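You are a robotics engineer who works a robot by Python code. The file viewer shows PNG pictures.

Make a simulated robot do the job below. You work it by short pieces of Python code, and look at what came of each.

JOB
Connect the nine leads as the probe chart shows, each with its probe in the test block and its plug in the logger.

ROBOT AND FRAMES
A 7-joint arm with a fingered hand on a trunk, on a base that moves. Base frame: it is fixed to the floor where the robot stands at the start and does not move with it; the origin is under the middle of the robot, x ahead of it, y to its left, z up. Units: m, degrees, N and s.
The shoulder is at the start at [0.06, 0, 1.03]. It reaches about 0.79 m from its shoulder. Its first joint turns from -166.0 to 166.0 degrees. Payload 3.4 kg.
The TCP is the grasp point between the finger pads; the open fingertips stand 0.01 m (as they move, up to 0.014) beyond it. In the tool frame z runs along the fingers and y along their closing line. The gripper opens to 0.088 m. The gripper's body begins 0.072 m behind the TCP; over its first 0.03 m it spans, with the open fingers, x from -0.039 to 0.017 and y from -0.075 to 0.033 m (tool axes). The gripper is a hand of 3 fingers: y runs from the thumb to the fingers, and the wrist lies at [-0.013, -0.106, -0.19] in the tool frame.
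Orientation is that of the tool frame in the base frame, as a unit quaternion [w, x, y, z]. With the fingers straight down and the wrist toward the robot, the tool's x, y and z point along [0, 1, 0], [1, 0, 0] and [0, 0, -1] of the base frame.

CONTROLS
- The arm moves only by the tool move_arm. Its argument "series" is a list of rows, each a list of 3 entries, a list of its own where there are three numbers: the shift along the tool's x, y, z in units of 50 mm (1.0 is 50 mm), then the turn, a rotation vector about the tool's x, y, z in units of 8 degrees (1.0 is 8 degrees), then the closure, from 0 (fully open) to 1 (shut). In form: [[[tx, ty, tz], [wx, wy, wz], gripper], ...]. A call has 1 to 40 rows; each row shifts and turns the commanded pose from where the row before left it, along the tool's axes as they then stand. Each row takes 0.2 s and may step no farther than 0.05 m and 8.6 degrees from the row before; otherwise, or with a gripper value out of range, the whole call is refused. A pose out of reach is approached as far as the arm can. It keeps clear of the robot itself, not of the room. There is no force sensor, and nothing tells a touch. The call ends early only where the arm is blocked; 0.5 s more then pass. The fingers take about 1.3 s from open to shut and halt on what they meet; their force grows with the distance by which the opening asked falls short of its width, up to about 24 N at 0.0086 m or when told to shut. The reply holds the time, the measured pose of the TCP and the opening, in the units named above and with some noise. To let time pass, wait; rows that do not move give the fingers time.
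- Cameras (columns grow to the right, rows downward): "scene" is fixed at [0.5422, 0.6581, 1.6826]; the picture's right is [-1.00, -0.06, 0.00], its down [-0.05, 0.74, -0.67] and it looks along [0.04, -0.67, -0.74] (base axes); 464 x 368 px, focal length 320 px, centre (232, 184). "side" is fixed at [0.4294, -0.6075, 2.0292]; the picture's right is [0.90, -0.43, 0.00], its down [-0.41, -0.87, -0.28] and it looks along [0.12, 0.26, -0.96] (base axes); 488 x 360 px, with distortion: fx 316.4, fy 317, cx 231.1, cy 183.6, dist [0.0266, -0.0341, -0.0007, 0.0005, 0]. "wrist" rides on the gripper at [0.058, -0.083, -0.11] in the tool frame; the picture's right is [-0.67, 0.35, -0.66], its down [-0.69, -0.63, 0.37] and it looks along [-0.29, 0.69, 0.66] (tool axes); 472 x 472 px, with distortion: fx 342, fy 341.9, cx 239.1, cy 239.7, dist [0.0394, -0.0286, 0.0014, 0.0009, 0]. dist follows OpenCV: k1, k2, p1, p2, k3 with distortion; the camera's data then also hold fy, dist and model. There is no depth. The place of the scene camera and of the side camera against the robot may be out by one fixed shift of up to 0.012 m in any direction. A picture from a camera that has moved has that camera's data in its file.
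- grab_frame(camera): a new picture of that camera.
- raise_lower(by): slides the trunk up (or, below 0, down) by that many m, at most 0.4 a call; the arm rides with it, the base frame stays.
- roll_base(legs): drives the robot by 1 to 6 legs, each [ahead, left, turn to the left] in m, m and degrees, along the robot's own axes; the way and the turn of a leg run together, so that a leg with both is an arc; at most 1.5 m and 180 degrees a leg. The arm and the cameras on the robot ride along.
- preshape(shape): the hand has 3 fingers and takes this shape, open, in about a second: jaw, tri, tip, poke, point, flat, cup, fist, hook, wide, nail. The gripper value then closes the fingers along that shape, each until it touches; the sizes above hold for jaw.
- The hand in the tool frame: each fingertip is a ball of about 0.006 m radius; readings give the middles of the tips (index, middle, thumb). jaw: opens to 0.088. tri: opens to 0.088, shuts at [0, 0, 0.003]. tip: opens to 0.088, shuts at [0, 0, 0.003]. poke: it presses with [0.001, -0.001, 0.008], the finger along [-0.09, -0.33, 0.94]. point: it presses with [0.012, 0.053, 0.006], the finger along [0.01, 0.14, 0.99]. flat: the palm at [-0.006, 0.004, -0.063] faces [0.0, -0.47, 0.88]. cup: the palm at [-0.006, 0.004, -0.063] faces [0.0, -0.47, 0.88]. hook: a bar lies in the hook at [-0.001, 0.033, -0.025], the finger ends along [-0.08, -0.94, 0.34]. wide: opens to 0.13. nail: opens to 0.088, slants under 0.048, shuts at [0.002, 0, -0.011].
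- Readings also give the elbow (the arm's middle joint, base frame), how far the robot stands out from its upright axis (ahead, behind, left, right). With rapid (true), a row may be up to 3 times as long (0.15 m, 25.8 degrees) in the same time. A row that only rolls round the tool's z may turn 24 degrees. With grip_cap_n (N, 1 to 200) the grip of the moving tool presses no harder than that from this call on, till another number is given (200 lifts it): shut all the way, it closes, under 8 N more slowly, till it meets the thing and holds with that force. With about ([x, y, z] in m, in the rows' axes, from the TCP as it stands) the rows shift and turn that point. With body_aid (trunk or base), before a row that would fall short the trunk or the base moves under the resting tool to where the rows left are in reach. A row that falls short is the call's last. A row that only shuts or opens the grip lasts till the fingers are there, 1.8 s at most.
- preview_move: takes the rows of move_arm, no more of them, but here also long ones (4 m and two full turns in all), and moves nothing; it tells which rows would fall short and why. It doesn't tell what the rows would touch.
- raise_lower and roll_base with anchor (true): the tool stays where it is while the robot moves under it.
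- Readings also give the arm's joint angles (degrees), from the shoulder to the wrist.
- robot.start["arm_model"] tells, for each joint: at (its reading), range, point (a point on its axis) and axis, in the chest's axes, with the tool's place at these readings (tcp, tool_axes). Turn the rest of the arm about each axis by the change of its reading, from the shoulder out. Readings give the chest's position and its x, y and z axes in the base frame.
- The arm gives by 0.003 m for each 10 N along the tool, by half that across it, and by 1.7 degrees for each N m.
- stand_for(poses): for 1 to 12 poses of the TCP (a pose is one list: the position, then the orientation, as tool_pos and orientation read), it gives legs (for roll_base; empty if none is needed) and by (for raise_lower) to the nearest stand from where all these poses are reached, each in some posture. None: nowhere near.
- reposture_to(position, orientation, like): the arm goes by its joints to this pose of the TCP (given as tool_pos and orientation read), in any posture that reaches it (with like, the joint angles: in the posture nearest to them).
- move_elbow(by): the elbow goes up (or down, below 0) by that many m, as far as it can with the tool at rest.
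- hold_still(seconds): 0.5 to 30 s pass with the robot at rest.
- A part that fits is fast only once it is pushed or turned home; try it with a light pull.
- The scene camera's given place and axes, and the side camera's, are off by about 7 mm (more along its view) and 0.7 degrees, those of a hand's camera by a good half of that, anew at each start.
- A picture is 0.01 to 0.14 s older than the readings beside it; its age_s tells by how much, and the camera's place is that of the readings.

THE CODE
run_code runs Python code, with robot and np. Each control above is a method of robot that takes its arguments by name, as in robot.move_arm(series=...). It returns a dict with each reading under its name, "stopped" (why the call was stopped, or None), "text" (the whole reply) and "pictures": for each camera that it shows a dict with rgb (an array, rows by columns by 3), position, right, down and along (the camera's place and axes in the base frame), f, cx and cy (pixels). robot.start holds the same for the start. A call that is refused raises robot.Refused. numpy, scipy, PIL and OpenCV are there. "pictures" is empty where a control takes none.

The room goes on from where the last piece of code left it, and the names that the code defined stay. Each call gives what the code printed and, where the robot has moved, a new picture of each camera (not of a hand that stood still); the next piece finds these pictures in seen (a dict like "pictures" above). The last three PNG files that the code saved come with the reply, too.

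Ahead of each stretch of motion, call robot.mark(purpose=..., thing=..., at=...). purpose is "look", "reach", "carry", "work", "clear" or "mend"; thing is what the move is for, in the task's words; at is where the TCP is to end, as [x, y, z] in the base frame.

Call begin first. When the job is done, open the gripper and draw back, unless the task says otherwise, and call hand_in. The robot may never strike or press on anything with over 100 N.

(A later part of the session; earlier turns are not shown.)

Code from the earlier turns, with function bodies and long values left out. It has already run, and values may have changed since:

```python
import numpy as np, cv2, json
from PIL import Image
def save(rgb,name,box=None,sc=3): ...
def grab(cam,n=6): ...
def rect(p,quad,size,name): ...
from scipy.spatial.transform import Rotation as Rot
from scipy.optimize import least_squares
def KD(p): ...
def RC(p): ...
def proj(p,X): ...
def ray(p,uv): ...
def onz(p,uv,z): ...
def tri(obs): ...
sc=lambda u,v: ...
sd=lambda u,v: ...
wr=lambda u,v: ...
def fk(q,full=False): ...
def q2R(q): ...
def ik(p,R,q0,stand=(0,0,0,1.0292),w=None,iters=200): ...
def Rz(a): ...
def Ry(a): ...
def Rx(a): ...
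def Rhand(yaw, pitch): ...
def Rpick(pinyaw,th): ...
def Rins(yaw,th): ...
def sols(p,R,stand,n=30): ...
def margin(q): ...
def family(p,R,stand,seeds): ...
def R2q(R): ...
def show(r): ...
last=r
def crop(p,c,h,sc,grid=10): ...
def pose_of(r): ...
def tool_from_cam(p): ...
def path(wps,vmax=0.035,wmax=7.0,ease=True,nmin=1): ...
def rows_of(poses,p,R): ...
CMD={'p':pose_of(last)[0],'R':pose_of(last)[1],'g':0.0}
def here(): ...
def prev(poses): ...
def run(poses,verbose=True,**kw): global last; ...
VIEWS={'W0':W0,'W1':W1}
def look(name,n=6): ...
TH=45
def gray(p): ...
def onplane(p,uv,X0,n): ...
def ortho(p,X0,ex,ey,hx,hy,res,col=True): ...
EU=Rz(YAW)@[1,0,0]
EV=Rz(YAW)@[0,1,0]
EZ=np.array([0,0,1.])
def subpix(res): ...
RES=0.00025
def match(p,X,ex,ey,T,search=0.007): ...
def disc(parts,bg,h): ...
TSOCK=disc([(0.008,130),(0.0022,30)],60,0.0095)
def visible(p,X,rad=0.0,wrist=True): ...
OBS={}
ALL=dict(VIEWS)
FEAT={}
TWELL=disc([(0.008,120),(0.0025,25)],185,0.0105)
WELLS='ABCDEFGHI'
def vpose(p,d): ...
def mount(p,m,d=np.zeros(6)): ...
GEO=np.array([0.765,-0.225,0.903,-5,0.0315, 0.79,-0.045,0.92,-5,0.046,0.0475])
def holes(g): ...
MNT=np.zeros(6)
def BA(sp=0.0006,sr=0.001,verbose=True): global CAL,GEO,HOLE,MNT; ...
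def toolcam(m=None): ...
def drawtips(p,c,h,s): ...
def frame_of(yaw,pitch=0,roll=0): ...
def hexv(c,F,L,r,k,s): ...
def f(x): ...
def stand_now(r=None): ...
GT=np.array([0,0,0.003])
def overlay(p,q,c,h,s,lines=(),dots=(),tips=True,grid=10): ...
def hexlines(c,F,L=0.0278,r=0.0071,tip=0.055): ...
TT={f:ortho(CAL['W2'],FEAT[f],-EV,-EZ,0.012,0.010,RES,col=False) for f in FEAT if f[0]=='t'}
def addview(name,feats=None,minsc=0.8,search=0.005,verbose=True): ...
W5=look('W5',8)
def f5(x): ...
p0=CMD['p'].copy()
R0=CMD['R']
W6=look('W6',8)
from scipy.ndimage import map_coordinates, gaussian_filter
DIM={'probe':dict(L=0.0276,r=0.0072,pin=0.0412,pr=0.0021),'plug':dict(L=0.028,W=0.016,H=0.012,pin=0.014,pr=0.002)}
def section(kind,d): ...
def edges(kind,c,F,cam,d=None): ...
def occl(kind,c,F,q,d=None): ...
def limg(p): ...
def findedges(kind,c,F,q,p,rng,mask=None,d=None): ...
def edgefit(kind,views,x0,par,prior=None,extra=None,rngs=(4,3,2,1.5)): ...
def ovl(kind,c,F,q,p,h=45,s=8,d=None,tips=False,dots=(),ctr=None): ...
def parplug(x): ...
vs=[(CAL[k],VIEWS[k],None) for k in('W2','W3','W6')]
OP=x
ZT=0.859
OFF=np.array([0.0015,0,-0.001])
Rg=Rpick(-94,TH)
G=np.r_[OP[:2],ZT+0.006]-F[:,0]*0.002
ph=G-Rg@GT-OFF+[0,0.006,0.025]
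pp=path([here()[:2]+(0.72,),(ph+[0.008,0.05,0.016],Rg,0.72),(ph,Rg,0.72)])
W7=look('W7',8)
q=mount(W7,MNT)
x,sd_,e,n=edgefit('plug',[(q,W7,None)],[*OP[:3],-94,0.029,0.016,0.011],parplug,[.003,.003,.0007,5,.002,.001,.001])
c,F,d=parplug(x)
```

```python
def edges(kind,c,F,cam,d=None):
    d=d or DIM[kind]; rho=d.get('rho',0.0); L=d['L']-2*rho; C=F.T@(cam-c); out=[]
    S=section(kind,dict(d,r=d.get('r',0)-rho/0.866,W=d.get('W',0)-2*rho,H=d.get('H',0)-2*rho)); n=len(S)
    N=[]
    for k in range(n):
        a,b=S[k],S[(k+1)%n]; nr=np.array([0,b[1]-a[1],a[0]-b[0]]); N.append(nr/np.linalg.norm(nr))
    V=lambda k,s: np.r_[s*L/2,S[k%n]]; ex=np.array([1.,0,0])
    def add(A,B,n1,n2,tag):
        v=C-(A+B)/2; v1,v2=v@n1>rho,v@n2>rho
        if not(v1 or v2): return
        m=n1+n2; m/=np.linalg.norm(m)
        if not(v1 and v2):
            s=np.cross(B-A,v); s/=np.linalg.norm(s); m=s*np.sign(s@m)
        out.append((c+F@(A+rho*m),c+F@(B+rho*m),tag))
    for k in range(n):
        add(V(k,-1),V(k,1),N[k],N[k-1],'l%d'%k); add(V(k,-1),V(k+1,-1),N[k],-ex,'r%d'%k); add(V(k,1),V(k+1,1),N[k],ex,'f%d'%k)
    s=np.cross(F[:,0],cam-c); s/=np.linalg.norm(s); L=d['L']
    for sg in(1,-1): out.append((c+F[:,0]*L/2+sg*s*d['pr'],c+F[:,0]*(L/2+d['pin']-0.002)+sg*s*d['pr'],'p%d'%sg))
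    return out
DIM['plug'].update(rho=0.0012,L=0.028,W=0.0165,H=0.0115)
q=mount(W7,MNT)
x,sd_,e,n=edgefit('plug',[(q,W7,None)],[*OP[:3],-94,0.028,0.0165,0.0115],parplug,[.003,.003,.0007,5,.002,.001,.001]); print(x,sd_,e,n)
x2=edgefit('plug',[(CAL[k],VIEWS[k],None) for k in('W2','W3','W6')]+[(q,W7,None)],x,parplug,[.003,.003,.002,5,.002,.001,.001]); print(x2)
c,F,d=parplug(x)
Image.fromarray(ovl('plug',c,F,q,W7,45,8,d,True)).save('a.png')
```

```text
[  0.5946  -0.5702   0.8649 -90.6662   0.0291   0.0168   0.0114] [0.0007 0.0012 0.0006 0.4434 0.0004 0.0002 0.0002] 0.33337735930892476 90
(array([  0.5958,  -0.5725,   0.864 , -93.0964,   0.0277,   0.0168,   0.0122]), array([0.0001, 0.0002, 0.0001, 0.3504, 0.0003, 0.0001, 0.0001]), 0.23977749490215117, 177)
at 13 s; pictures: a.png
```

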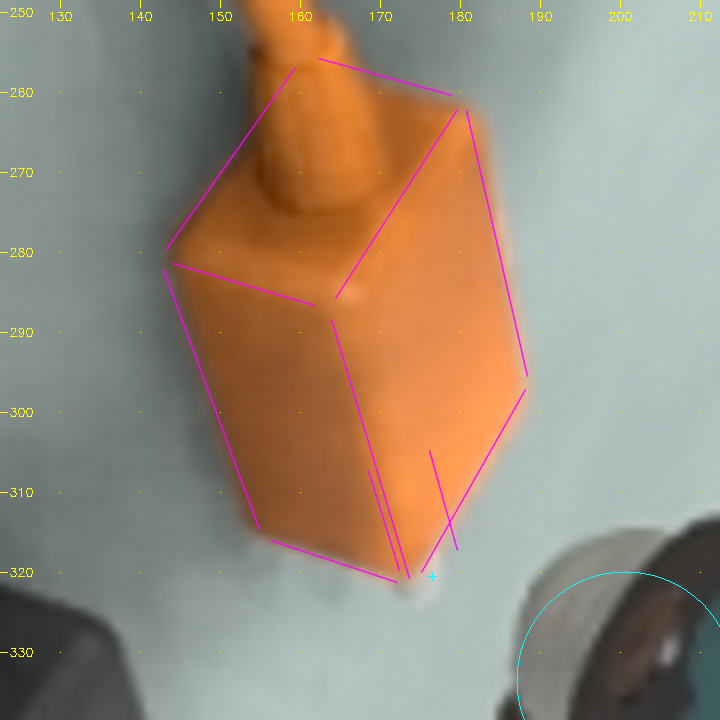

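```python
DIM['plug'].update(rho=0.0012,L=0.028,W=0.0166,H=0.0121); ZT=0.858
OFF=q['tp']-CMD['p']
Rg=Rpick(-93.3,TH); F=frame_of(-93.3)
G=np.r_[0.5956,-0.572,ZT+0.0055]-F[:,0]*0.002
pg=G-Rg@GT-OFF
run(path([here(),(pg+[0,0,0.012],Rg,0.72),(pg,Rg,0.72)],vmax=0.013))
W8=look('W8',8); q=mount(W8,MNT); print(last['fingertips'],q['tp']-CMD['p'],'G',q['tp']+q['tR']@GT)
par4=lambda kind:(lambda x:(x[:3],frame_of(x[3]),DIM[kind]))
Image.fromarray(ovl('plug',x2[0][:3],frame_of(x2[0][3]),q,W8,55,8,None,True)).save('a.png')
```

```text
[4 rows] t=14.8 stop=None pos=[ 0.5962 -0.5665  0.8676] err_mm=[ 0.3 -0.6  2.3] err_deg=[-0.45 -0.27  0.08] gap=0.0241 J=[-98.4, -66.8, -128.0, 69.7, -96.5, 16.0, -8.0] cz=1.0298
W8 cam in tool [ 0.0559 -0.0824 -0.1108] rot diff [-0.03 -0.08  0.12]
[[-0.0002, 0.0174, 0.003], [-0.0074, -0.0035, -0.0402], [-0.001, -0.0186, 0.0016]] [ 0.0007 -0.0016  0.0041] G [ 0.5965 -0.5696  0.8673]
at 15 s; pictures: scene, wrist, side, a.png
```

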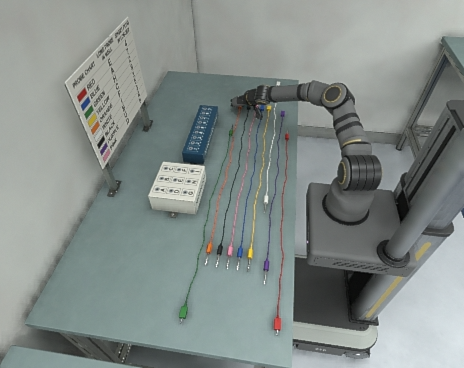

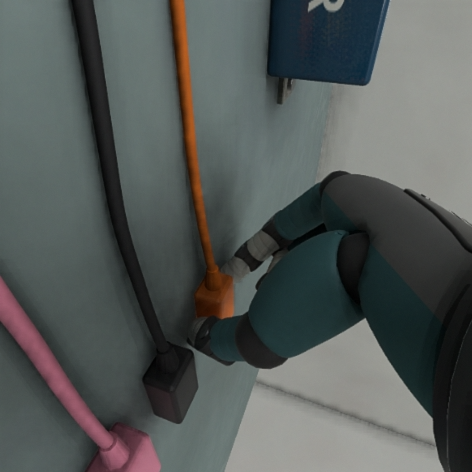

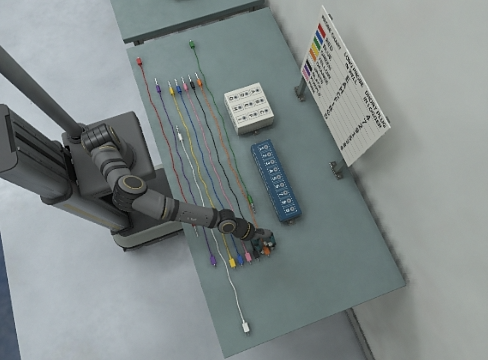

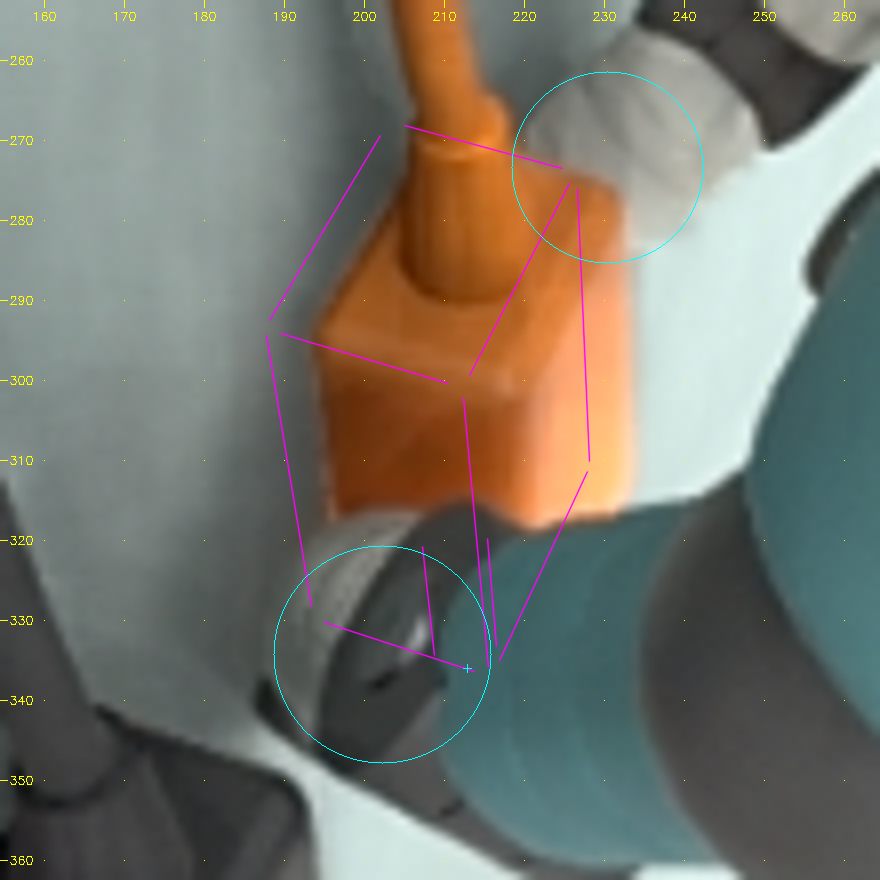

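```python
run([(CMD['p'],CMD['R'],1.0)],grip_cap_n=15)
W9=look('W9',6); print(last['fingertips'])
robot.mark(purpose='carry',thing='plug of the orange lead',at=(HOLE['1']+[0,0,0.019]).round(3).tolist())
p0=CMD['p'].copy(); R0=CMD['R']
run([(p0+[0,0,0.008],R0,1),(p0+[0,0.003,0.022],R0,1),(p0+[0,0.01,0.045],R0,1)])
W10=look('W10',8); print(last['fingertips'],tool_from_cam(W10)[0]-CMD['p'])
def bright(p,c,h,s,grid=10):
    pp=dict(p); box=p['f32'][max(0,int(c[1]-h)):int(c[1]+h),max(0,int(c[0]-h)):int(c[0]+h)]
    pp['rgb']=np.clip((p['f32']/max(90,np.percentile(box,99)))**0.8*240,0,255).astype(np.uint8); return crop(pp,c,h,s,grid)
Image.fromarray(np.hstack([bright(W9,(218,310),55,7),bright(W10,(218,310),55,7)])).save('a.png')
```

```text
[1 rows] t=15.7 stop=None pos=[ 0.5992 -0.5678  0.8695] err_mm=[ 3.3 -1.9  4.2] err_deg=[-0.46 -0.57  0.21] gap=0.0039 J=[-98.4, -66.7, -128.0, 69.8, -96.7, 15.8, -7.8] cz=1.0298
W9 cam in tool [ 0.0598 -0.0836 -0.1108] rot diff [ 0.12 -0.15 -0.05]
[[-0.0002, 0.0144, 0.0055], [-0.0074, -0.0035, -0.0402], [-0.0014, -0.012, 0.003]]
[3 rows] t=17.0 stop=None pos=[ 0.5959 -0.5573  0.9099] err_mm=[-0.  -1.4 -0.4] err_deg=[0.   0.16 0.08] gap=0.0064 J=[-95.7, -61.9, -123.5, 73.2, -89.4, 20.3, -13.9] cz=1.0294
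W10 cam in tool [ 0.059  -0.0818 -0.1094] rot diff [-0.04  0.13  0.02]
[[0.0013, 0.0119, 0.0041], [-0.0064, -0.0035, -0.0491], [-0.0007, -0.0117, 0.0035]] [ 0.0012 -0.0013 -0.0012]
at 17 s; pictures: scene, wrist, side, a.png
```

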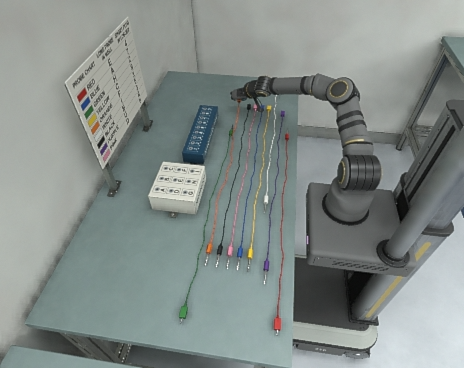

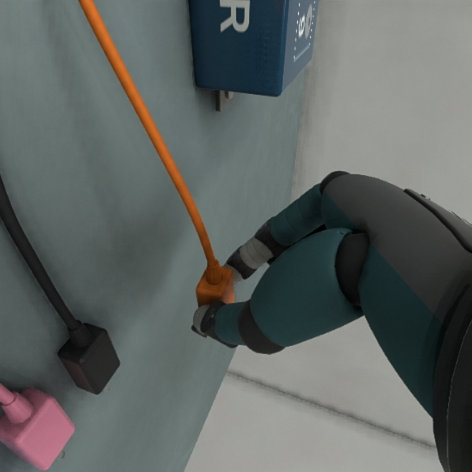

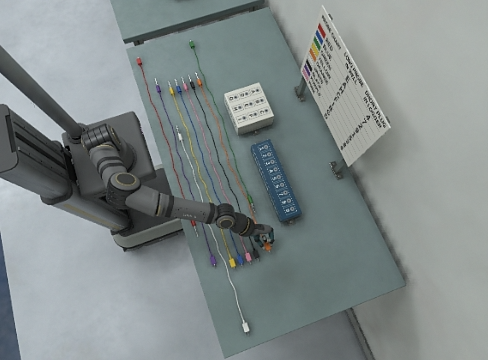

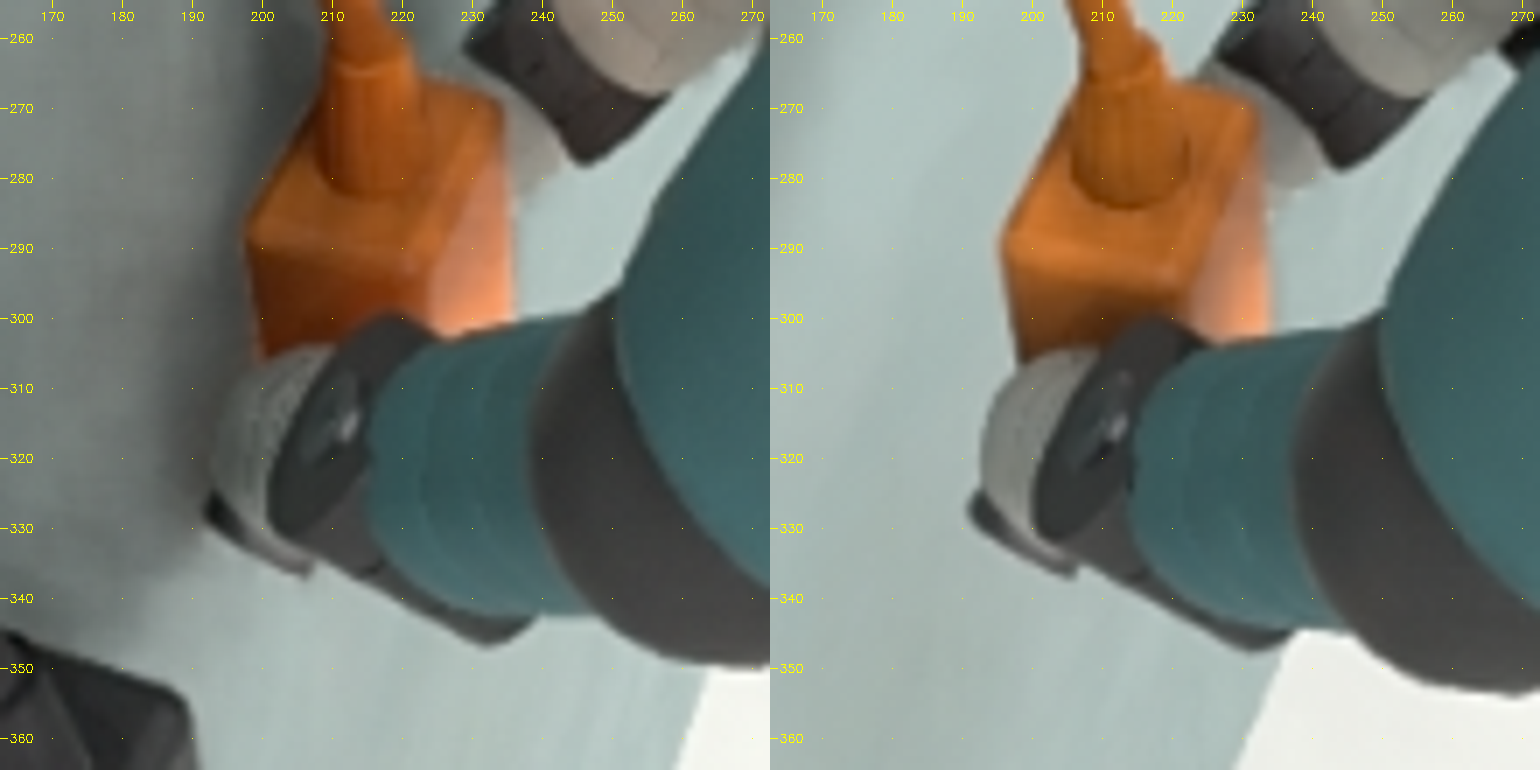

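```python
_fe=findedges
def sil_tags(kind,c,F,q,d=None):
    E=edges(kind,c,F,q['position'],d); P=proj(q,[x for A,B,t in E if t[0]!='p' for x in(A,B)]).astype(np.float32); hull=cv2.convexHull(P)
    return {t for A,B,t in E if t[0]=='p' or cv2.pointPolygonTest(hull,tuple(map(float,proj(q,(A+B)/2)[0])),True)<0.7}
def findedges(kind,c,F,q,p,rng,mask=None,d=None):
    o=_fe(kind,c,F,q,p,rng,mask,d)
    if kind=='probe': return o
    s=sil_tags(kind,c,F,q,d); return [e if e[0] in s else e[:4]+(e[4]*0.25,) for e in o]
def thumbmask(pts):
    m=np.zeros((472,472),np.uint8); cv2.fillPoly(m,[np.array(pts,np.int32)],1); return m
TM=thumbmask([(188,312),(197,304),(209,301),(217,297),(226,300),(246,298),(248,280),(300,230),(472,230),(472,472),(290,358),(232,350),(188,335)])
F0=np.c_[[-np.cos(np.radians(TH)),0,np.sin(np.radians(TH))],[0,1,0],np.cross([-np.cos(np.radians(TH)),0,np.sin(np.radians(TH))],[0,1,0])]
print(F0, Rpick(-90,TH).T@frame_of(-90))
def parh(kind): return lambda x:(GT+F0@x[:3],F0@Rot.from_rotvec(np.radians(x[3:6])).as_matrix(),DIM[kind])
def inhand(kind,ps,mask,x0=(0.002,0,0,0,0,0),prior=(.003,.0007,.002,5,4,3),rngs=(5,3,2,1.5),extra=None):
    qt=toolcam(); x,sd,e,n=edgefit(kind,[(qt,p,mask) for p in ps],x0,parh(kind),prior,extra,rngs)
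    c,F,d=parh(kind)(x); tip=c+F[:,0]*(d['L']/2+d['pin'])
    print('in hand mm/deg',(x[:3]*1000).round(1),x[3:].round(1),'sd',(sd[:3]*1000).round(1),sd[3:].round(1),'res',round(e,2),n,'tip(F0,mm)',(F0.T@(tip-GT)*1000).round(1))
    return x,c,F,tip
xh,ch,Fh,tiph=inhand('plug',[W10],TM)
Image.fromarray(ovl('plug',ch,Fh,toolcam(),W10,45,9,None,True)).save('a.png')
YL=22
Ri=Rins(YL,TH)
ph=HOLE['1']+[0,0,0.025]-Ri@tiph
pp=path([here(),(np.array([0.60,-0.44,1.04]),Rhand(75,110),1),(np.array([0.68,-0.29,1.07]),Rhand(45,70),1),(ph+[-0.005,0,0.035],Ri,1),(ph,Ri,1)],vmax=0.03,wmax=6.5); print(len(pp)); prev(pp)
```

```text
[[-0.7071  0.     -0.7071]
 [ 0.      1.      0.    ]
 [ 0.7071  0.     -0.7071]] [[-0.7071  0.     -0.7071]
 [ 0.      1.      0.    ]
 [ 0.7071 -0.     -0.7071]]
in hand mm/deg [-0.2  0.4 -0.2] [-4.8 -0.7  1. ] sd [0.8 0.8 0.4] [1.2 1.  1.6] res 0.19 37 tip(F0,mm) [27.8  0.9  0.1]
21
every row is in reach
fingertips at the last pose, as now bent (base frame): [[0.772, -0.239, 0.961], [0.726, -0.241, 0.992], [0.761, -0.217, 0.961]]
at 17 s; pictures: scene, wrist, side, a.png
```

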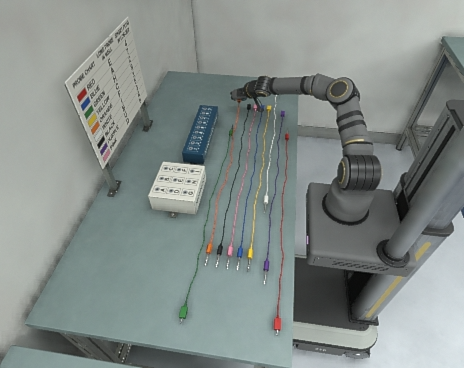

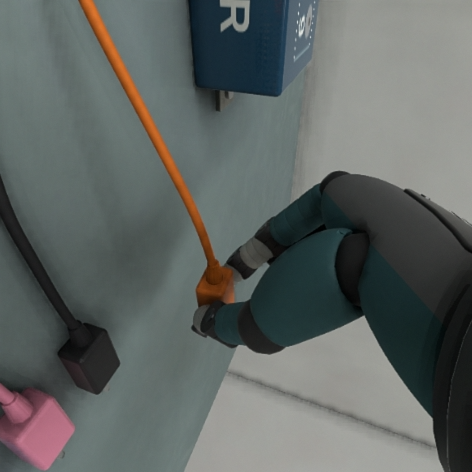

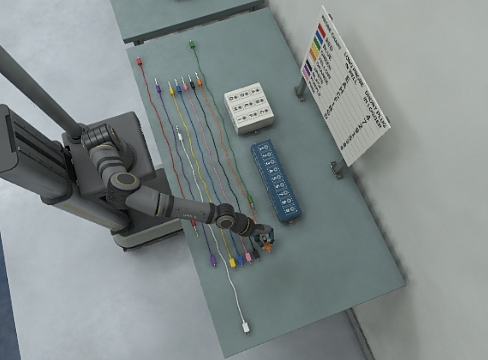

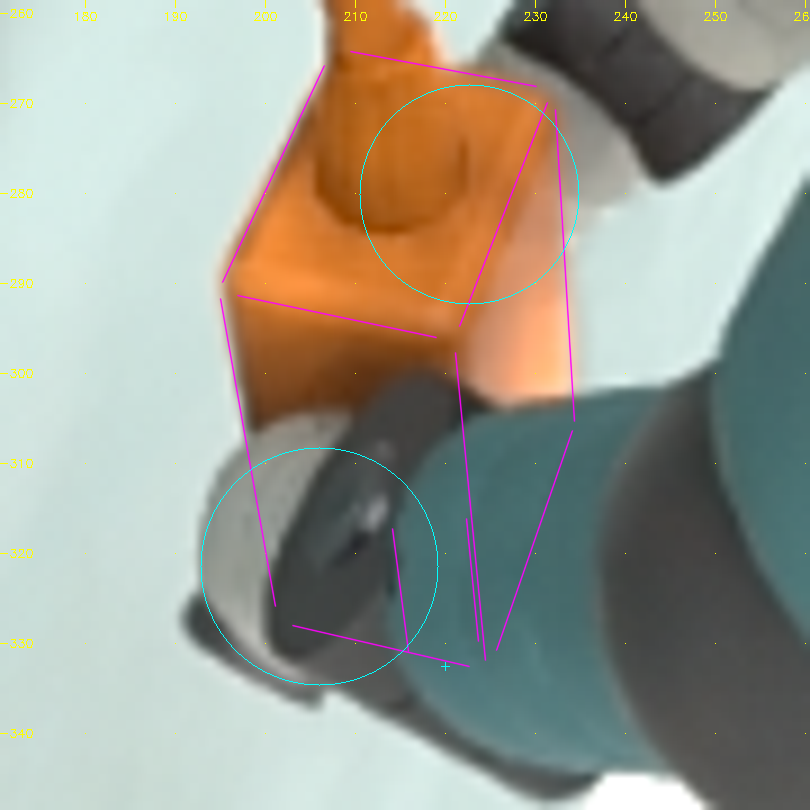

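```python
run(pp)
W11=look('W11',8); print(last['fingertips'],tool_from_cam(W11)[0]-CMD['p'])
save(W11['rgb'],'a.png',None,3)
S2=grab('scene',6); D2=grab('side',6)
Image.fromarray(np.hstack([crop(S2,(215,160),60,6,0),crop(D2,(245,155),60,6,0)])).save('b.png')
```

```text
[21 rows] t=21.9 stop=None pos=[ 0.7639 -0.2287  0.9627] err_mm=[ 0.8 -1.3 -0.6] err_deg=[-0.03  0.07  0.33] gap=0.007 J=[-127.8, -30.1, -141.9, 103.0, -112.7, 12.4, 157.9] cz=1.0298
W11 cam in tool [ 0.0582 -0.0828 -0.1092] rot diff [0.1  0.16 0.13]
[[0.0, 0.0121, 0.0043], [-0.0072, -0.0019, -0.0509], [-0.0007, -0.0117, 0.0035]] [ 0.0014 -0.0017 -0.0009]
at 22 s; pictures: scene, wrist, side, a.png, b.png
```

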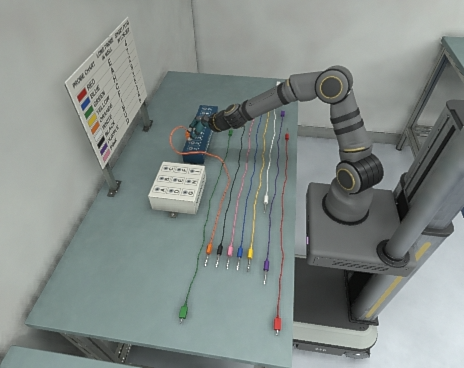

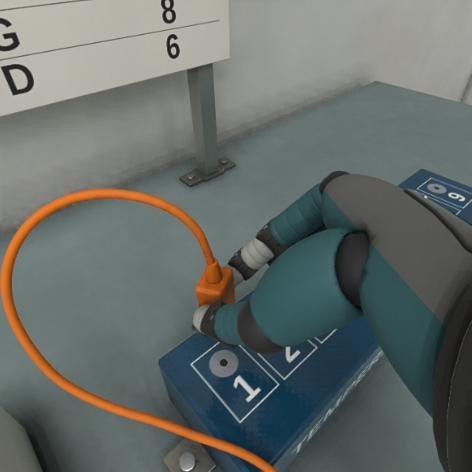

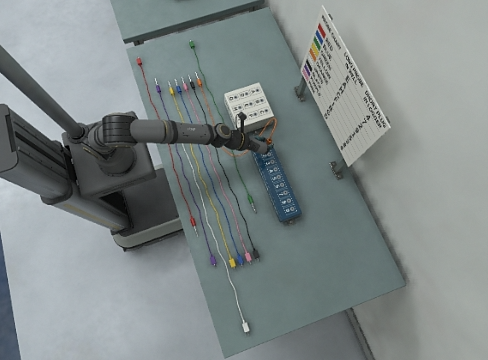

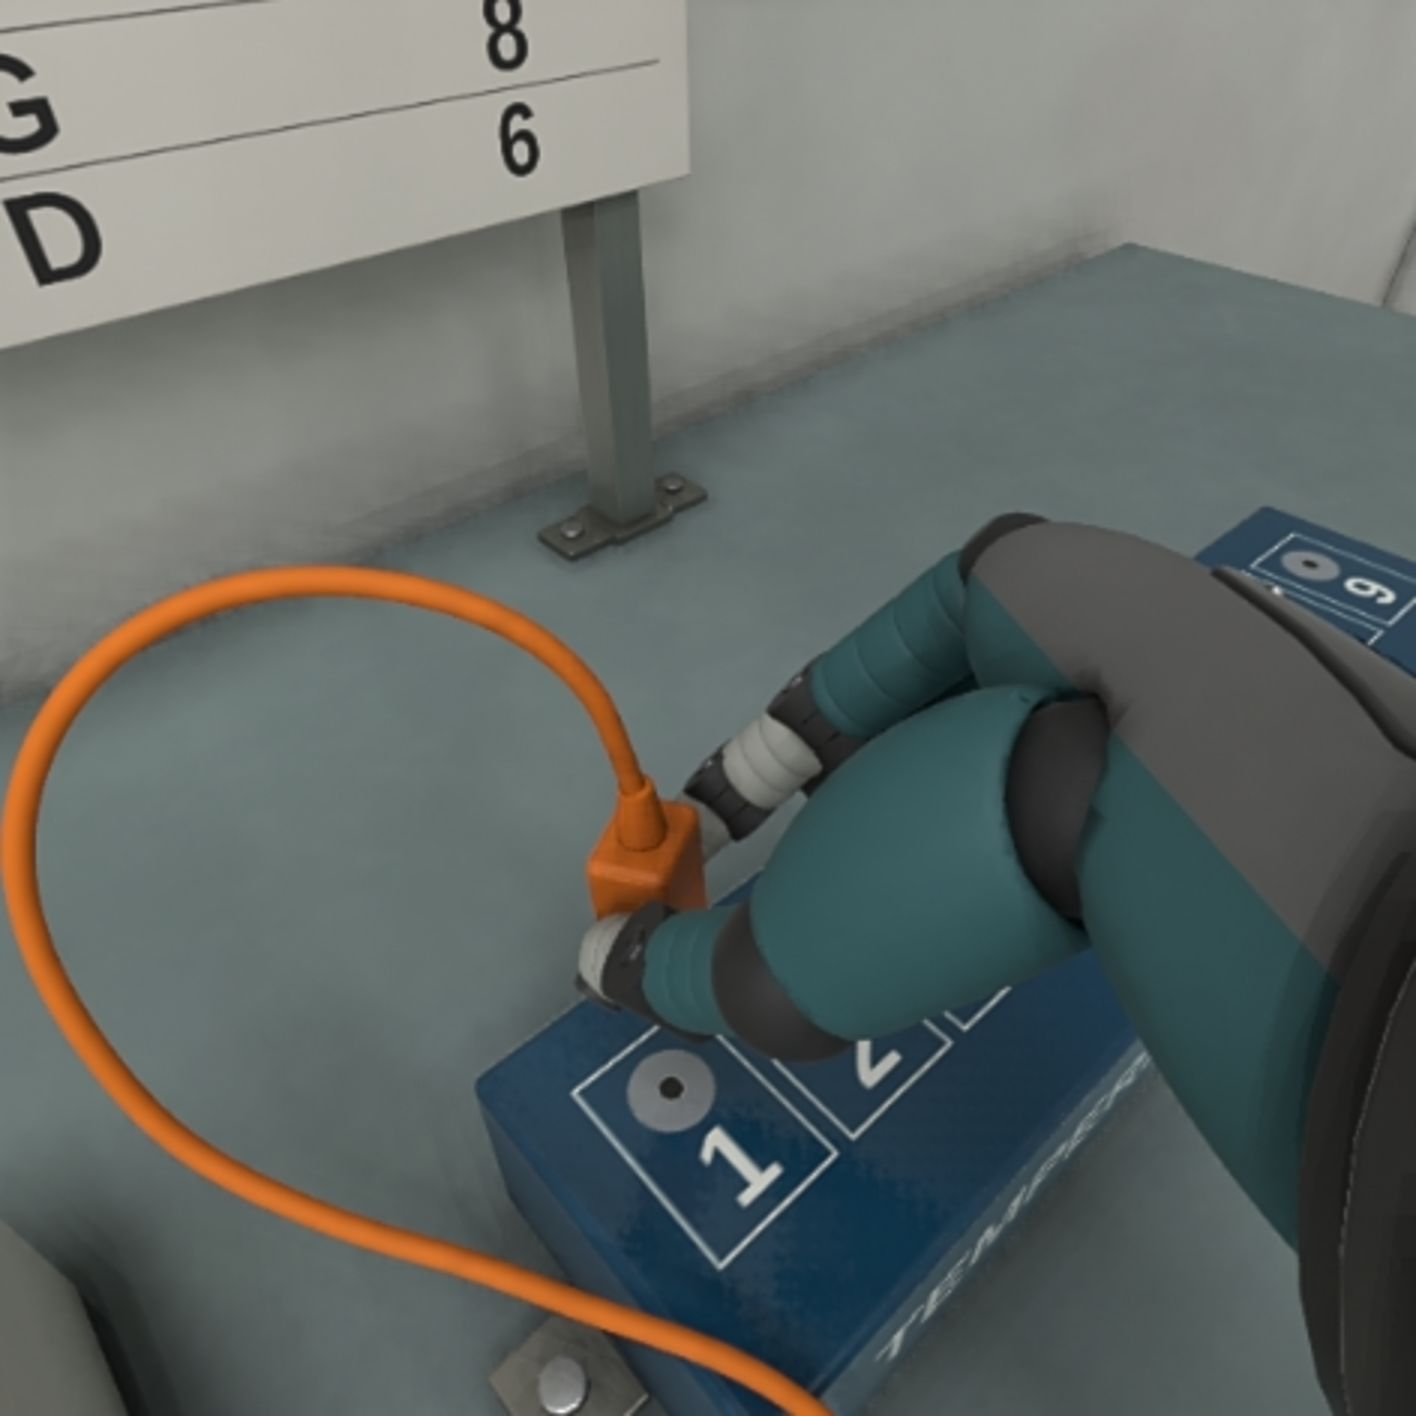

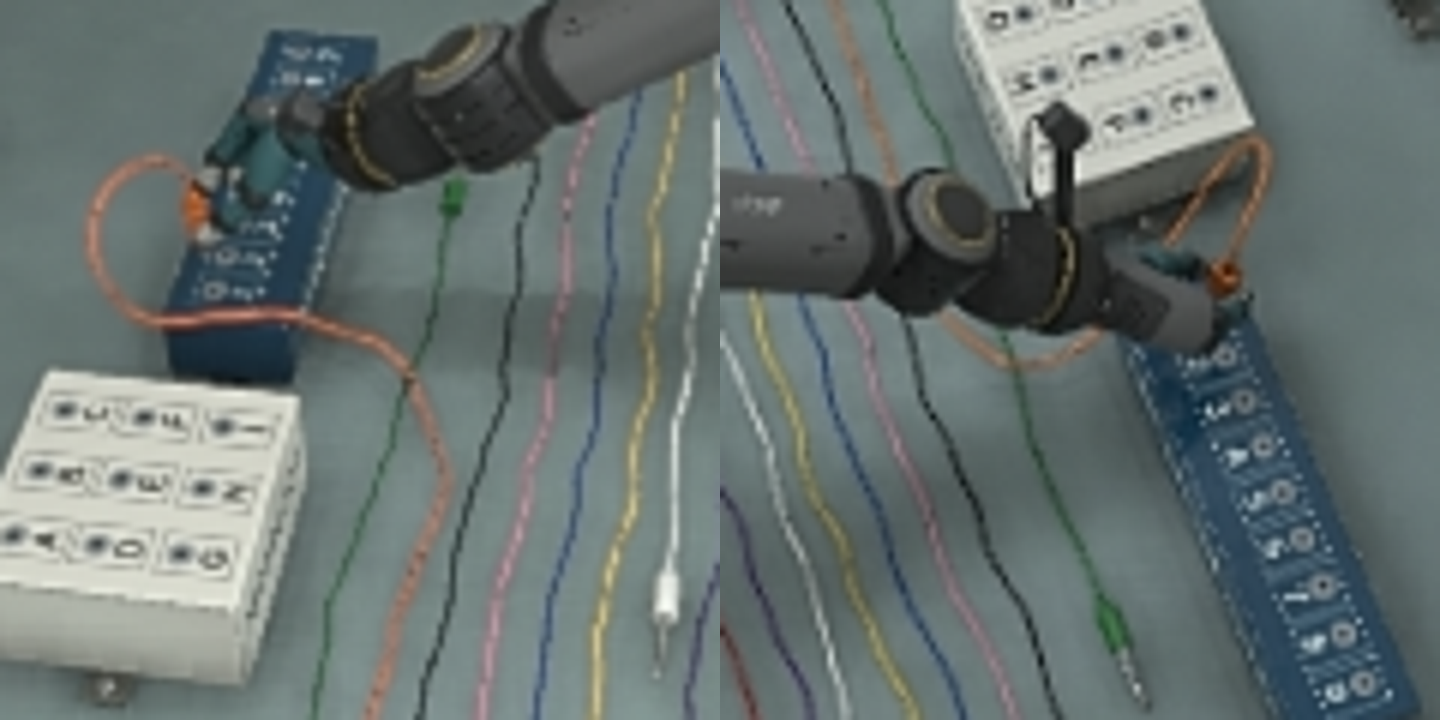

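```python
HM=thumbmask([(472,235),(405,183),(335,166),(270,215),(225,258),(192,285),(188,335),(232,350),(275,358),(365,322),(430,425),(430,472),(472,472)])
TPL={f:(TT[f],-EV,-EZ,-EU,0.02) for f in TT}
for f_ in list(FEAT):
    if f_[0]=='c': TPL[f_]=(ortho(CAL['W2'],FEAT[f_],-EV,-EZ,0.011,0.011,RES,col=False),-EV,-EZ,-EU,0.018)
def addview(name,feats=None,minsc=0.85,search=0.005,verbose=True,store=True):
    p=VIEWS[name]; q=mount(p,MNT); out={}
    for f_ in (feats or list(TPL)+list(HOLE)):
        if f_ in TPL: X=FEAT[f_]; T,ex,ey,nr,rad=TPL[f_]
        else: X=HOLE[f_]; T=TWELL if f_ in WELLS else TSOCK; ex,ey,nr,rad=-EV,-EU,EZ,0.012
        d=q['position']-X
        if d@nr/np.linalg.norm(d)<0.25 or not visible(q,X,rad): continue
        uv,s_,Xm=match(q,X,ex,ey,T,search)
        if s_>minsc:
            out[f_]=uv
            if store: OBS[name,f_]=(uv,0.3)
        if verbose: print(' ',f_,round(float(s_),2),None if Xm is None else ((Xm-X)*1000).round(1),end=';')
    print(); return out
addview('W11'); BA(sp=0.001,sr=0.0015)
q=CAL['W11']
xh,ch,Fh,tiph=inhand('plug',[W11],TM)
xh,ch,Fh,tiph=inhand('plug',[W10,W11],TM)
tipw=q['tp']+q['tR']@tiph; print('tip-hole',(tipw-HOLE['1'])*1000,'axis',q['tR']@Fh[:,0])
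Image.fromarray(np.hstack([ovl('plug',ch,Fh,toolcam(),W11,45,9,None,True),bright(W11,(218,310),45,9)])).save('a.png')
Image.fromarray(ortho(q,HOLE['1'],-EV,-EU,0.02,0.02,0.00005)).save('b.png')
```

```text
c0 0.99 [-0.2 -2.3 -3. ];  1 0.96 [-1.5  0.2  0. ];  9 0.98 [-2.9  1.8  0. ];
GEO [ 0.7649 -0.227   0.9082 -5.3258  0.0319  0.7877 -0.047   0.9283 -5.3145  0.046   0.0478] 
 sd [0.0011 0.001  0.0009 0.1615 0.0001 0.0016 0.0013 0.0012 0.2401 0.0003 0.0003] 
MNT [-0.9392 -4.7152 -8.1229] [0.1248 0.0275 0.1266] sd [0.5893 0.9454 1.0164] [0.0873 0.0957 0.1158] cost 14.683697139174633 322
D 18 rms 0.04 [ 6.2  3.3 -3.6] [-0.04 -0.29 -0.02]
S 18 rms 0.05 [ 9.8 -0.3  8.8] [-0.19 -0.5  -0.18]
W0 25 rms 0.05 [ 0.7 -0.8  0.3] [-0.01 -0.02 -0.04]
W1 24 rms 0.04 [ 0.5 -0.   0.2] [-0.05 -0.02  0.04]
W11 3 rms 0.05 [0.5 0.3 1. ] [-0.02 -0.03  0.04]
W2 18 rms 0.06 [-0.3 -0.8  0.1] [ 0.03  0.01 -0.07]
W3 6 rms 0.05 [-0.7  0.3 -0.1] [ 0.01  0.   -0.01]
W4 3 rms 0.07 [-0.5 -0.7 -0.5] [-0.01  0.    0.  ]
W5 2 rms 0.07 [-0.3  0.6 -0.7] [-0.01  0.    0.  ]
W6 4 rms 0.05 [ 0.   1.1 -0.2] [ 0.02  0.   -0.  ]
in hand mm/deg [-0.1  0.6 -0.2] [-3.3 -1.7  0.4] sd [1.  0.9 0.5] [1.3 1.  1.6] res 0.21 48 tip(F0,mm) [27.9  0.8  0.6]
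in hand mm/deg [ 1.2  1.9 -1. ] [-2.8 -0.8  1.9] sd [1.3 1.3 0.7] [1.4 1.  1.8] res 0.22 83 tip(F0,mm) [29.1  2.8 -0.6]
tip-hole [ 3.735  -3.4053 23.9194] axis [ 0.0012 -0.0385 -0.9993]
at 22 s; pictures: a.png, b.png
```

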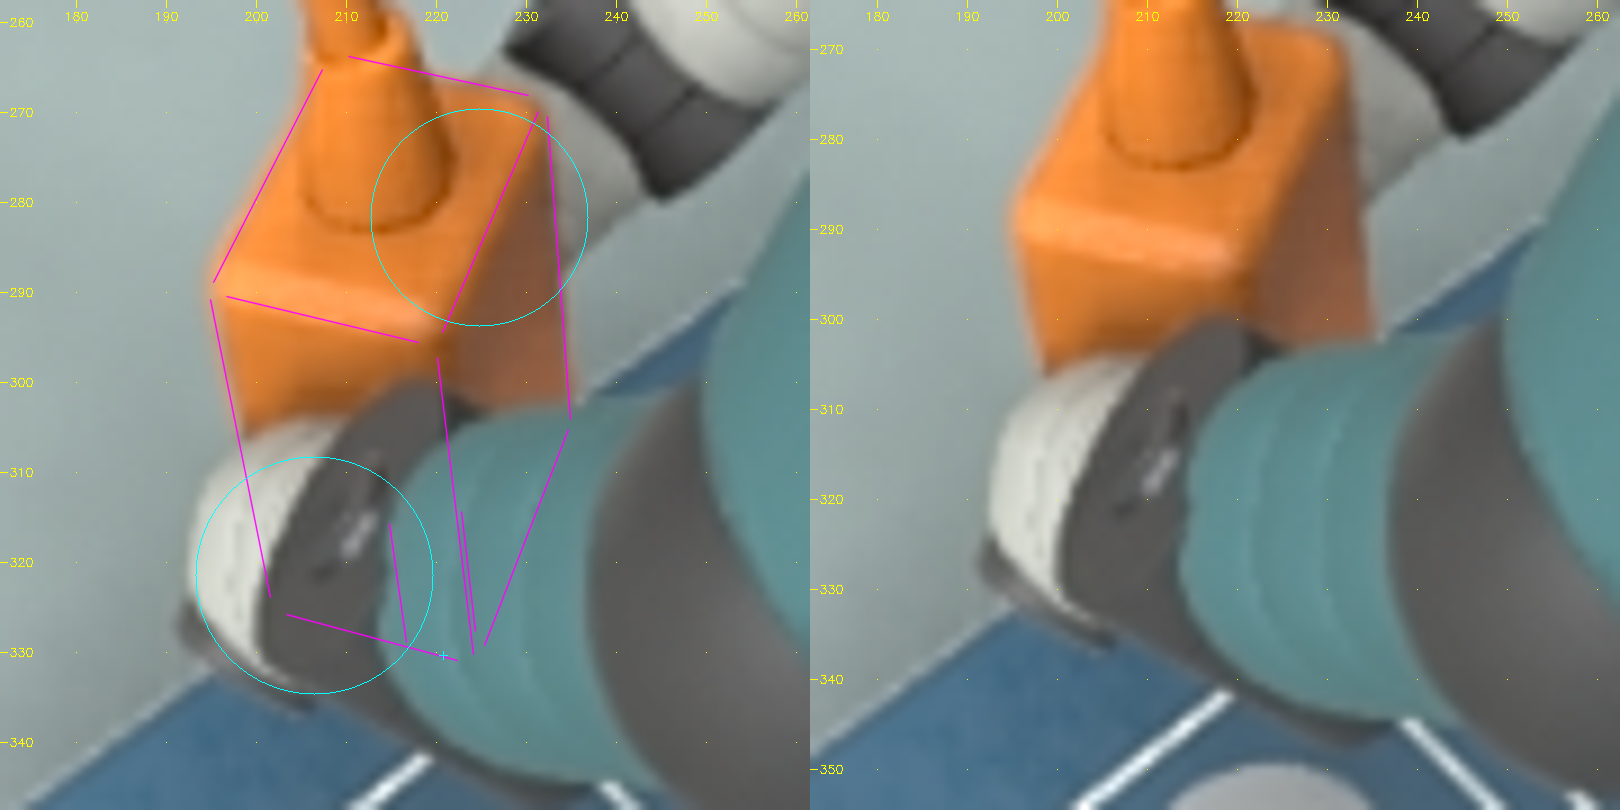

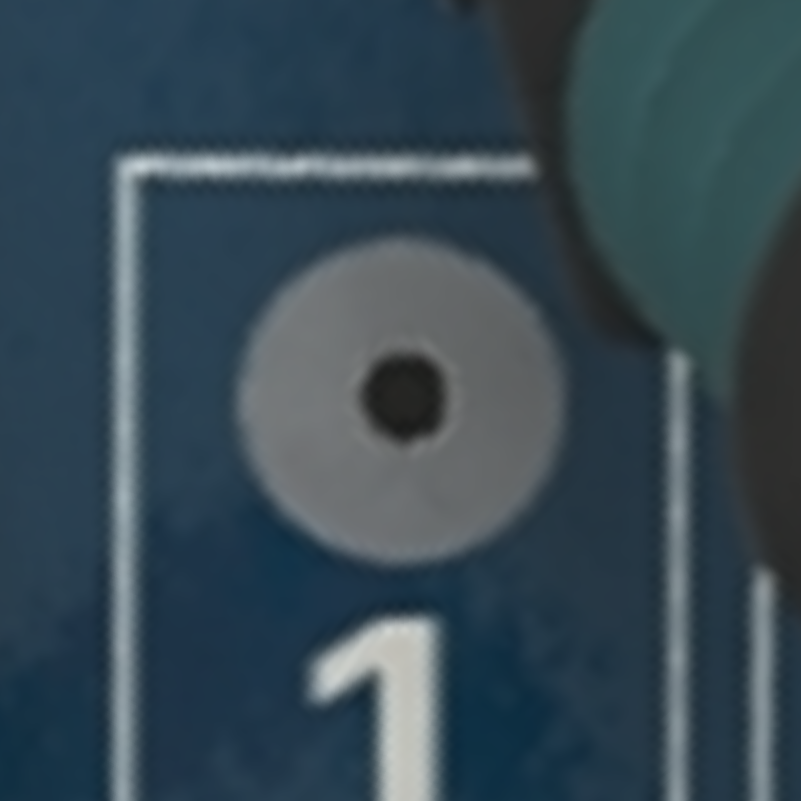

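```python
def edgefit(kind,views,x0,par,prior,extra=None,rngs=(4,3,2,1.5),xs=None,wt=1.0):
    x0=np.array(x0,float); x=x0.copy() if xs is None else np.array(xs,float); prior=np.array(prior,float)
    for rng in rngs:
        c,F,d=par(x); E=[findedges(kind,c,F,q,p,rng,m,d) for q,p,m in views]
        def res(x):
            c,F,d=par(x); o=[]
            for (q,p,m),Ev in zip(views,E):
                if not Ev: continue
                D={t:(A,B) for A,B,t in edges(kind,c,F,q['position'],d)}
                ok=np.array([e[0] in D for e in Ev])
                P=proj(q,[D[e[0]][0]+(D[e[0]][1]-D[e[0]][0])*e[1] if e[0] in D else c for e in Ev])
                r_=((P-[e[2] for e in Ev])*[e[3] for e in Ev]).sum(1); s_=max(0.6,rng/3)
                o.append(wt*ok*np.sign(r_)*s_*np.sqrt(np.log1p((r_/s_)**2))*[e[4] for e in Ev]/0.6)
            if extra: o.append(extra(c,F,d))
            o.append((x-x0)/prior)
            return np.concatenate(o)
        r=least_squares(res,x,x_scale=prior,diff_step=None); x=r.x
    sd=np.sqrt(np.diag(np.linalg.pinv(r.jac.T@r.jac)))
    return x,sd,float(np.median(np.abs(r.fun))*0.6/wt),sum(map(len,E))
def inhand(kind,ps,mask,x0=(0.001,0.0002,0,0,0,0),prior=(.003,.0003,.002,5,4,1.5),rngs=(5,3,2,1.5),extra=None,xs=None):
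    qt=toolcam(); x,sd,e,n=edgefit(kind,[(qt,p,mask) for p in ps],x0,parh(kind),prior,extra,rngs,xs,wt=1/np.sqrt(len(ps)))
    c,F,d=parh(kind)(x); tip=c+F[:,0]*(d['L']/2+d['pin'])
    print('in hand mm/deg',(x[:3]*1000).round(1),x[3:].round(1),'sd',(sd[:3]*1000).round(1),sd[3:].round(1),'res',round(e,2),n,'tip(F0,mm)',(F0.T@(tip-GT)*1000).round(1))
    return x,c,F,tip
for ps in([W9],[W10],[W11],[W10,W11]): xh,ch,Fh,tiph=inhand('plug',ps,TM)
tipw=q['tp']+q['tR']@tiph; print('tip-hole',(tipw-HOLE['1'])*1000,'axis',q['tR']@Fh[:,0])
def align(ax):
    v=np.cross(ax,[0,0,-1.]); return Rot.from_rotvec(v/max(1e-9,np.linalg.norm(v))*np.arcsin(np.linalg.norm(v))).as_matrix()
def aim(q,tiph,Fh,target,gain=1.0):
    """command pose that puts the tip on target with the pin upright, given the measured pose q of the present command"""
    dR=Rot.from_rotvec(gain*Rot.from_matrix(align(q['tR']@Fh[:,0])).as_rotvec()).as_matrix()
    pa=target-dR@q['tR']@tiph
    return CMD['p']+(pa-q['tp']), dR@CMD['R']
pn,Rn=aim(q,tiph,Fh,HOLE['1']+[0,0,0.003],0.5); print(pn-CMD['p'])
run(path([here(),(pn+[0,0,0.006],Rn,1),(pn,Rn,1)],vmax=0.009))
W12=look('W12',8); print(last['fingertips'],tool_from_cam(W12)[0]-CMD['p'])
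save(W12['rgb'],'a.png',None,3)
```

```text
in hand mm/deg [-0.8  0.3  0.7] [-5.  -1.2 -1.3] sd [0.4 0.3 0.2] [1.1 0.9 1.3] res 0.19 45 tip(F0,mm) [27.1 -0.3  1.3]
in hand mm/deg [-0.3  0.3 -0.3] [-4.8 -0.9 -0.7] sd [0.5 0.3 0.2] [1.  1.  1.4] res 0.14 30 tip(F0,mm) [27.7 -0.   0.1]
in hand mm/deg [-0.4  0.3 -0. ] [-3.6 -2.  -0.7] sd [0.4 0.3 0.2] [1.1 1.  1.3] res 0.17 47 tip(F0,mm) [27.6 -0.   1. ]
in hand mm/deg [-0.4  0.3 -0.2] [-4.2 -1.5 -0.6] sd [0.5 0.3 0.2] [1.  1.1 1.3] res 0.19 78 tip(F0,mm) [27.6  0.   0.6]
tip-hole [ 1.5751 -1.2408 25.4454] axis [-0.0275 -0.0032 -0.9996]
[-0.002   0.0012 -0.0225]
[4 rows] t=23.1 stop=None pos=[ 0.7631 -0.2262  0.9415] err_mm=[ 2.  -0.   0.7] err_deg=[-0.44  0.27  0.16] gap=0.0069 J=[-118.4, -37.9, -129.6, 104.7, -123.0, 20.0, 160.4] cz=1.0297
W12 cam in tool [ 0.0587 -0.0824 -0.1097] rot diff [-0.13  0.04  0.09]
[[0.0, 0.0121, 0.0043], [-0.0072, -0.0019, -0.0509], [-0.0007, -0.0117, 0.0035]] [ 0.0026 -0.0002  0.0008]
at 23 s; pictures: scene, wrist, side, a.png
```

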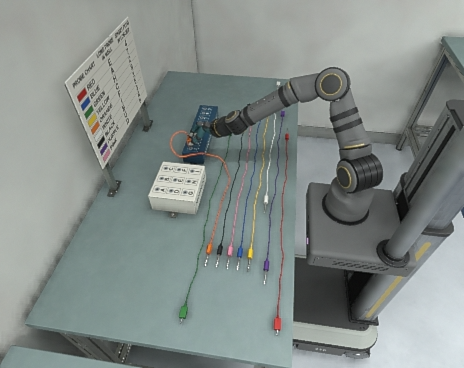

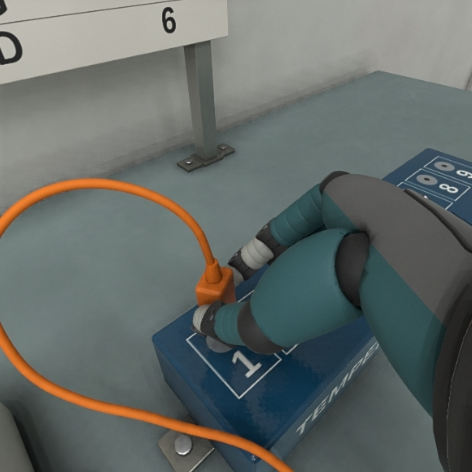

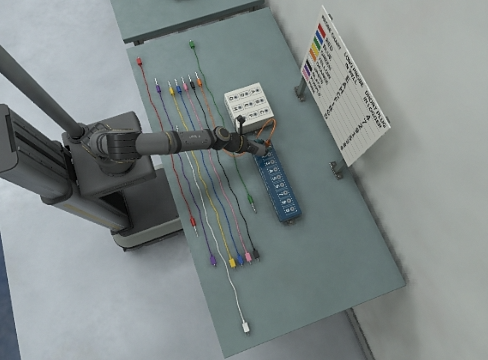

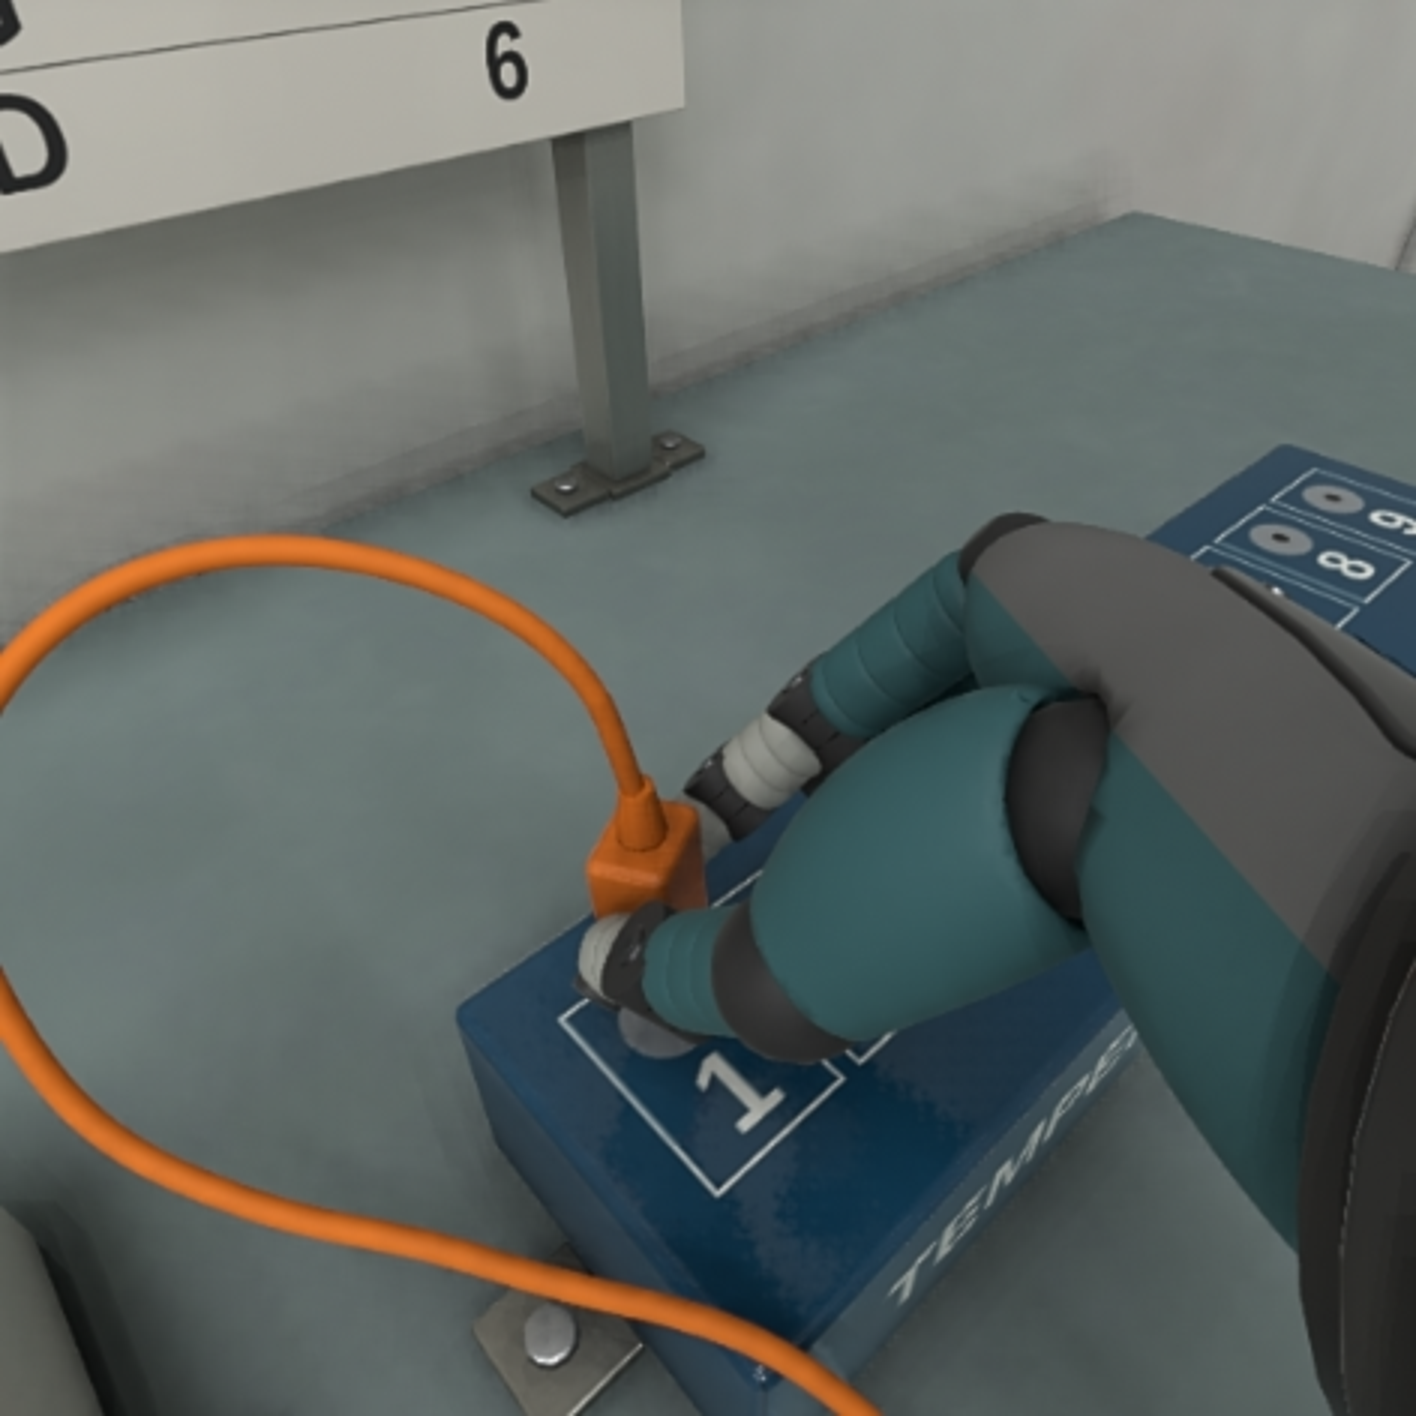

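```python
def axes_of(yaw): return Rz(yaw)@[1,0,0],Rz(yaw)@[0,1,0]
eu,ev=axes_of(GEO[3])
r_=0.0001
o=ortho(CAL['W11'],HOLE['1'],-ev,-eu,0.04,0.04,r_,col=False)
def peak(pr,lo,hi):
    i=lo+np.argmax(pr[lo:hi]); w=np.clip(pr[i-12:i+13]-(pr[i]+np.median(pr[lo:hi]))/2,0,None); return (w@np.arange(i-12,i+13))/w.sum()
for rows in((330,380),(500,550),(620,660)): print('left',(400-peak(o[rows[0]:rows[1]].mean(0),230,300))*r_)
for rows in((560,600),(620,660)): print('right',(400-peak(o[rows[0]:rows[1]].mean(0),510,560))*r_,(400-peak(o[rows[0]:rows[1]].mean(0),560,610))*r_)
for cols in((290,330),(380,420)): print('back',(400-peak(o[:,cols[0]:cols[1]].mean(1),250,305))*r_)
for cols in((290,330),(470,510),(620,680)): print('front',(400-peak(o[:,cols[0]:cols[1]].mean(1),660,730))*r_)
Image.fromarray(ortho(CAL['W11'],HOLE['1'],-ev,-eu,0.04,0.04,r_)).save('a.png')
```

```text
left 0.013770739858976266
left 0.013773727240576938
left 0.0137730244340507
right -0.013924978437947039 -0.01815711633049109
right -0.013934279320343808 -0.018175574630961432
back 0.011686906316089199
back 0.011682816424824695
front -0.028784620168177403
front -0.028765122811717732
front -0.028780551903949857
at 23 s; pictures: a.png
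```

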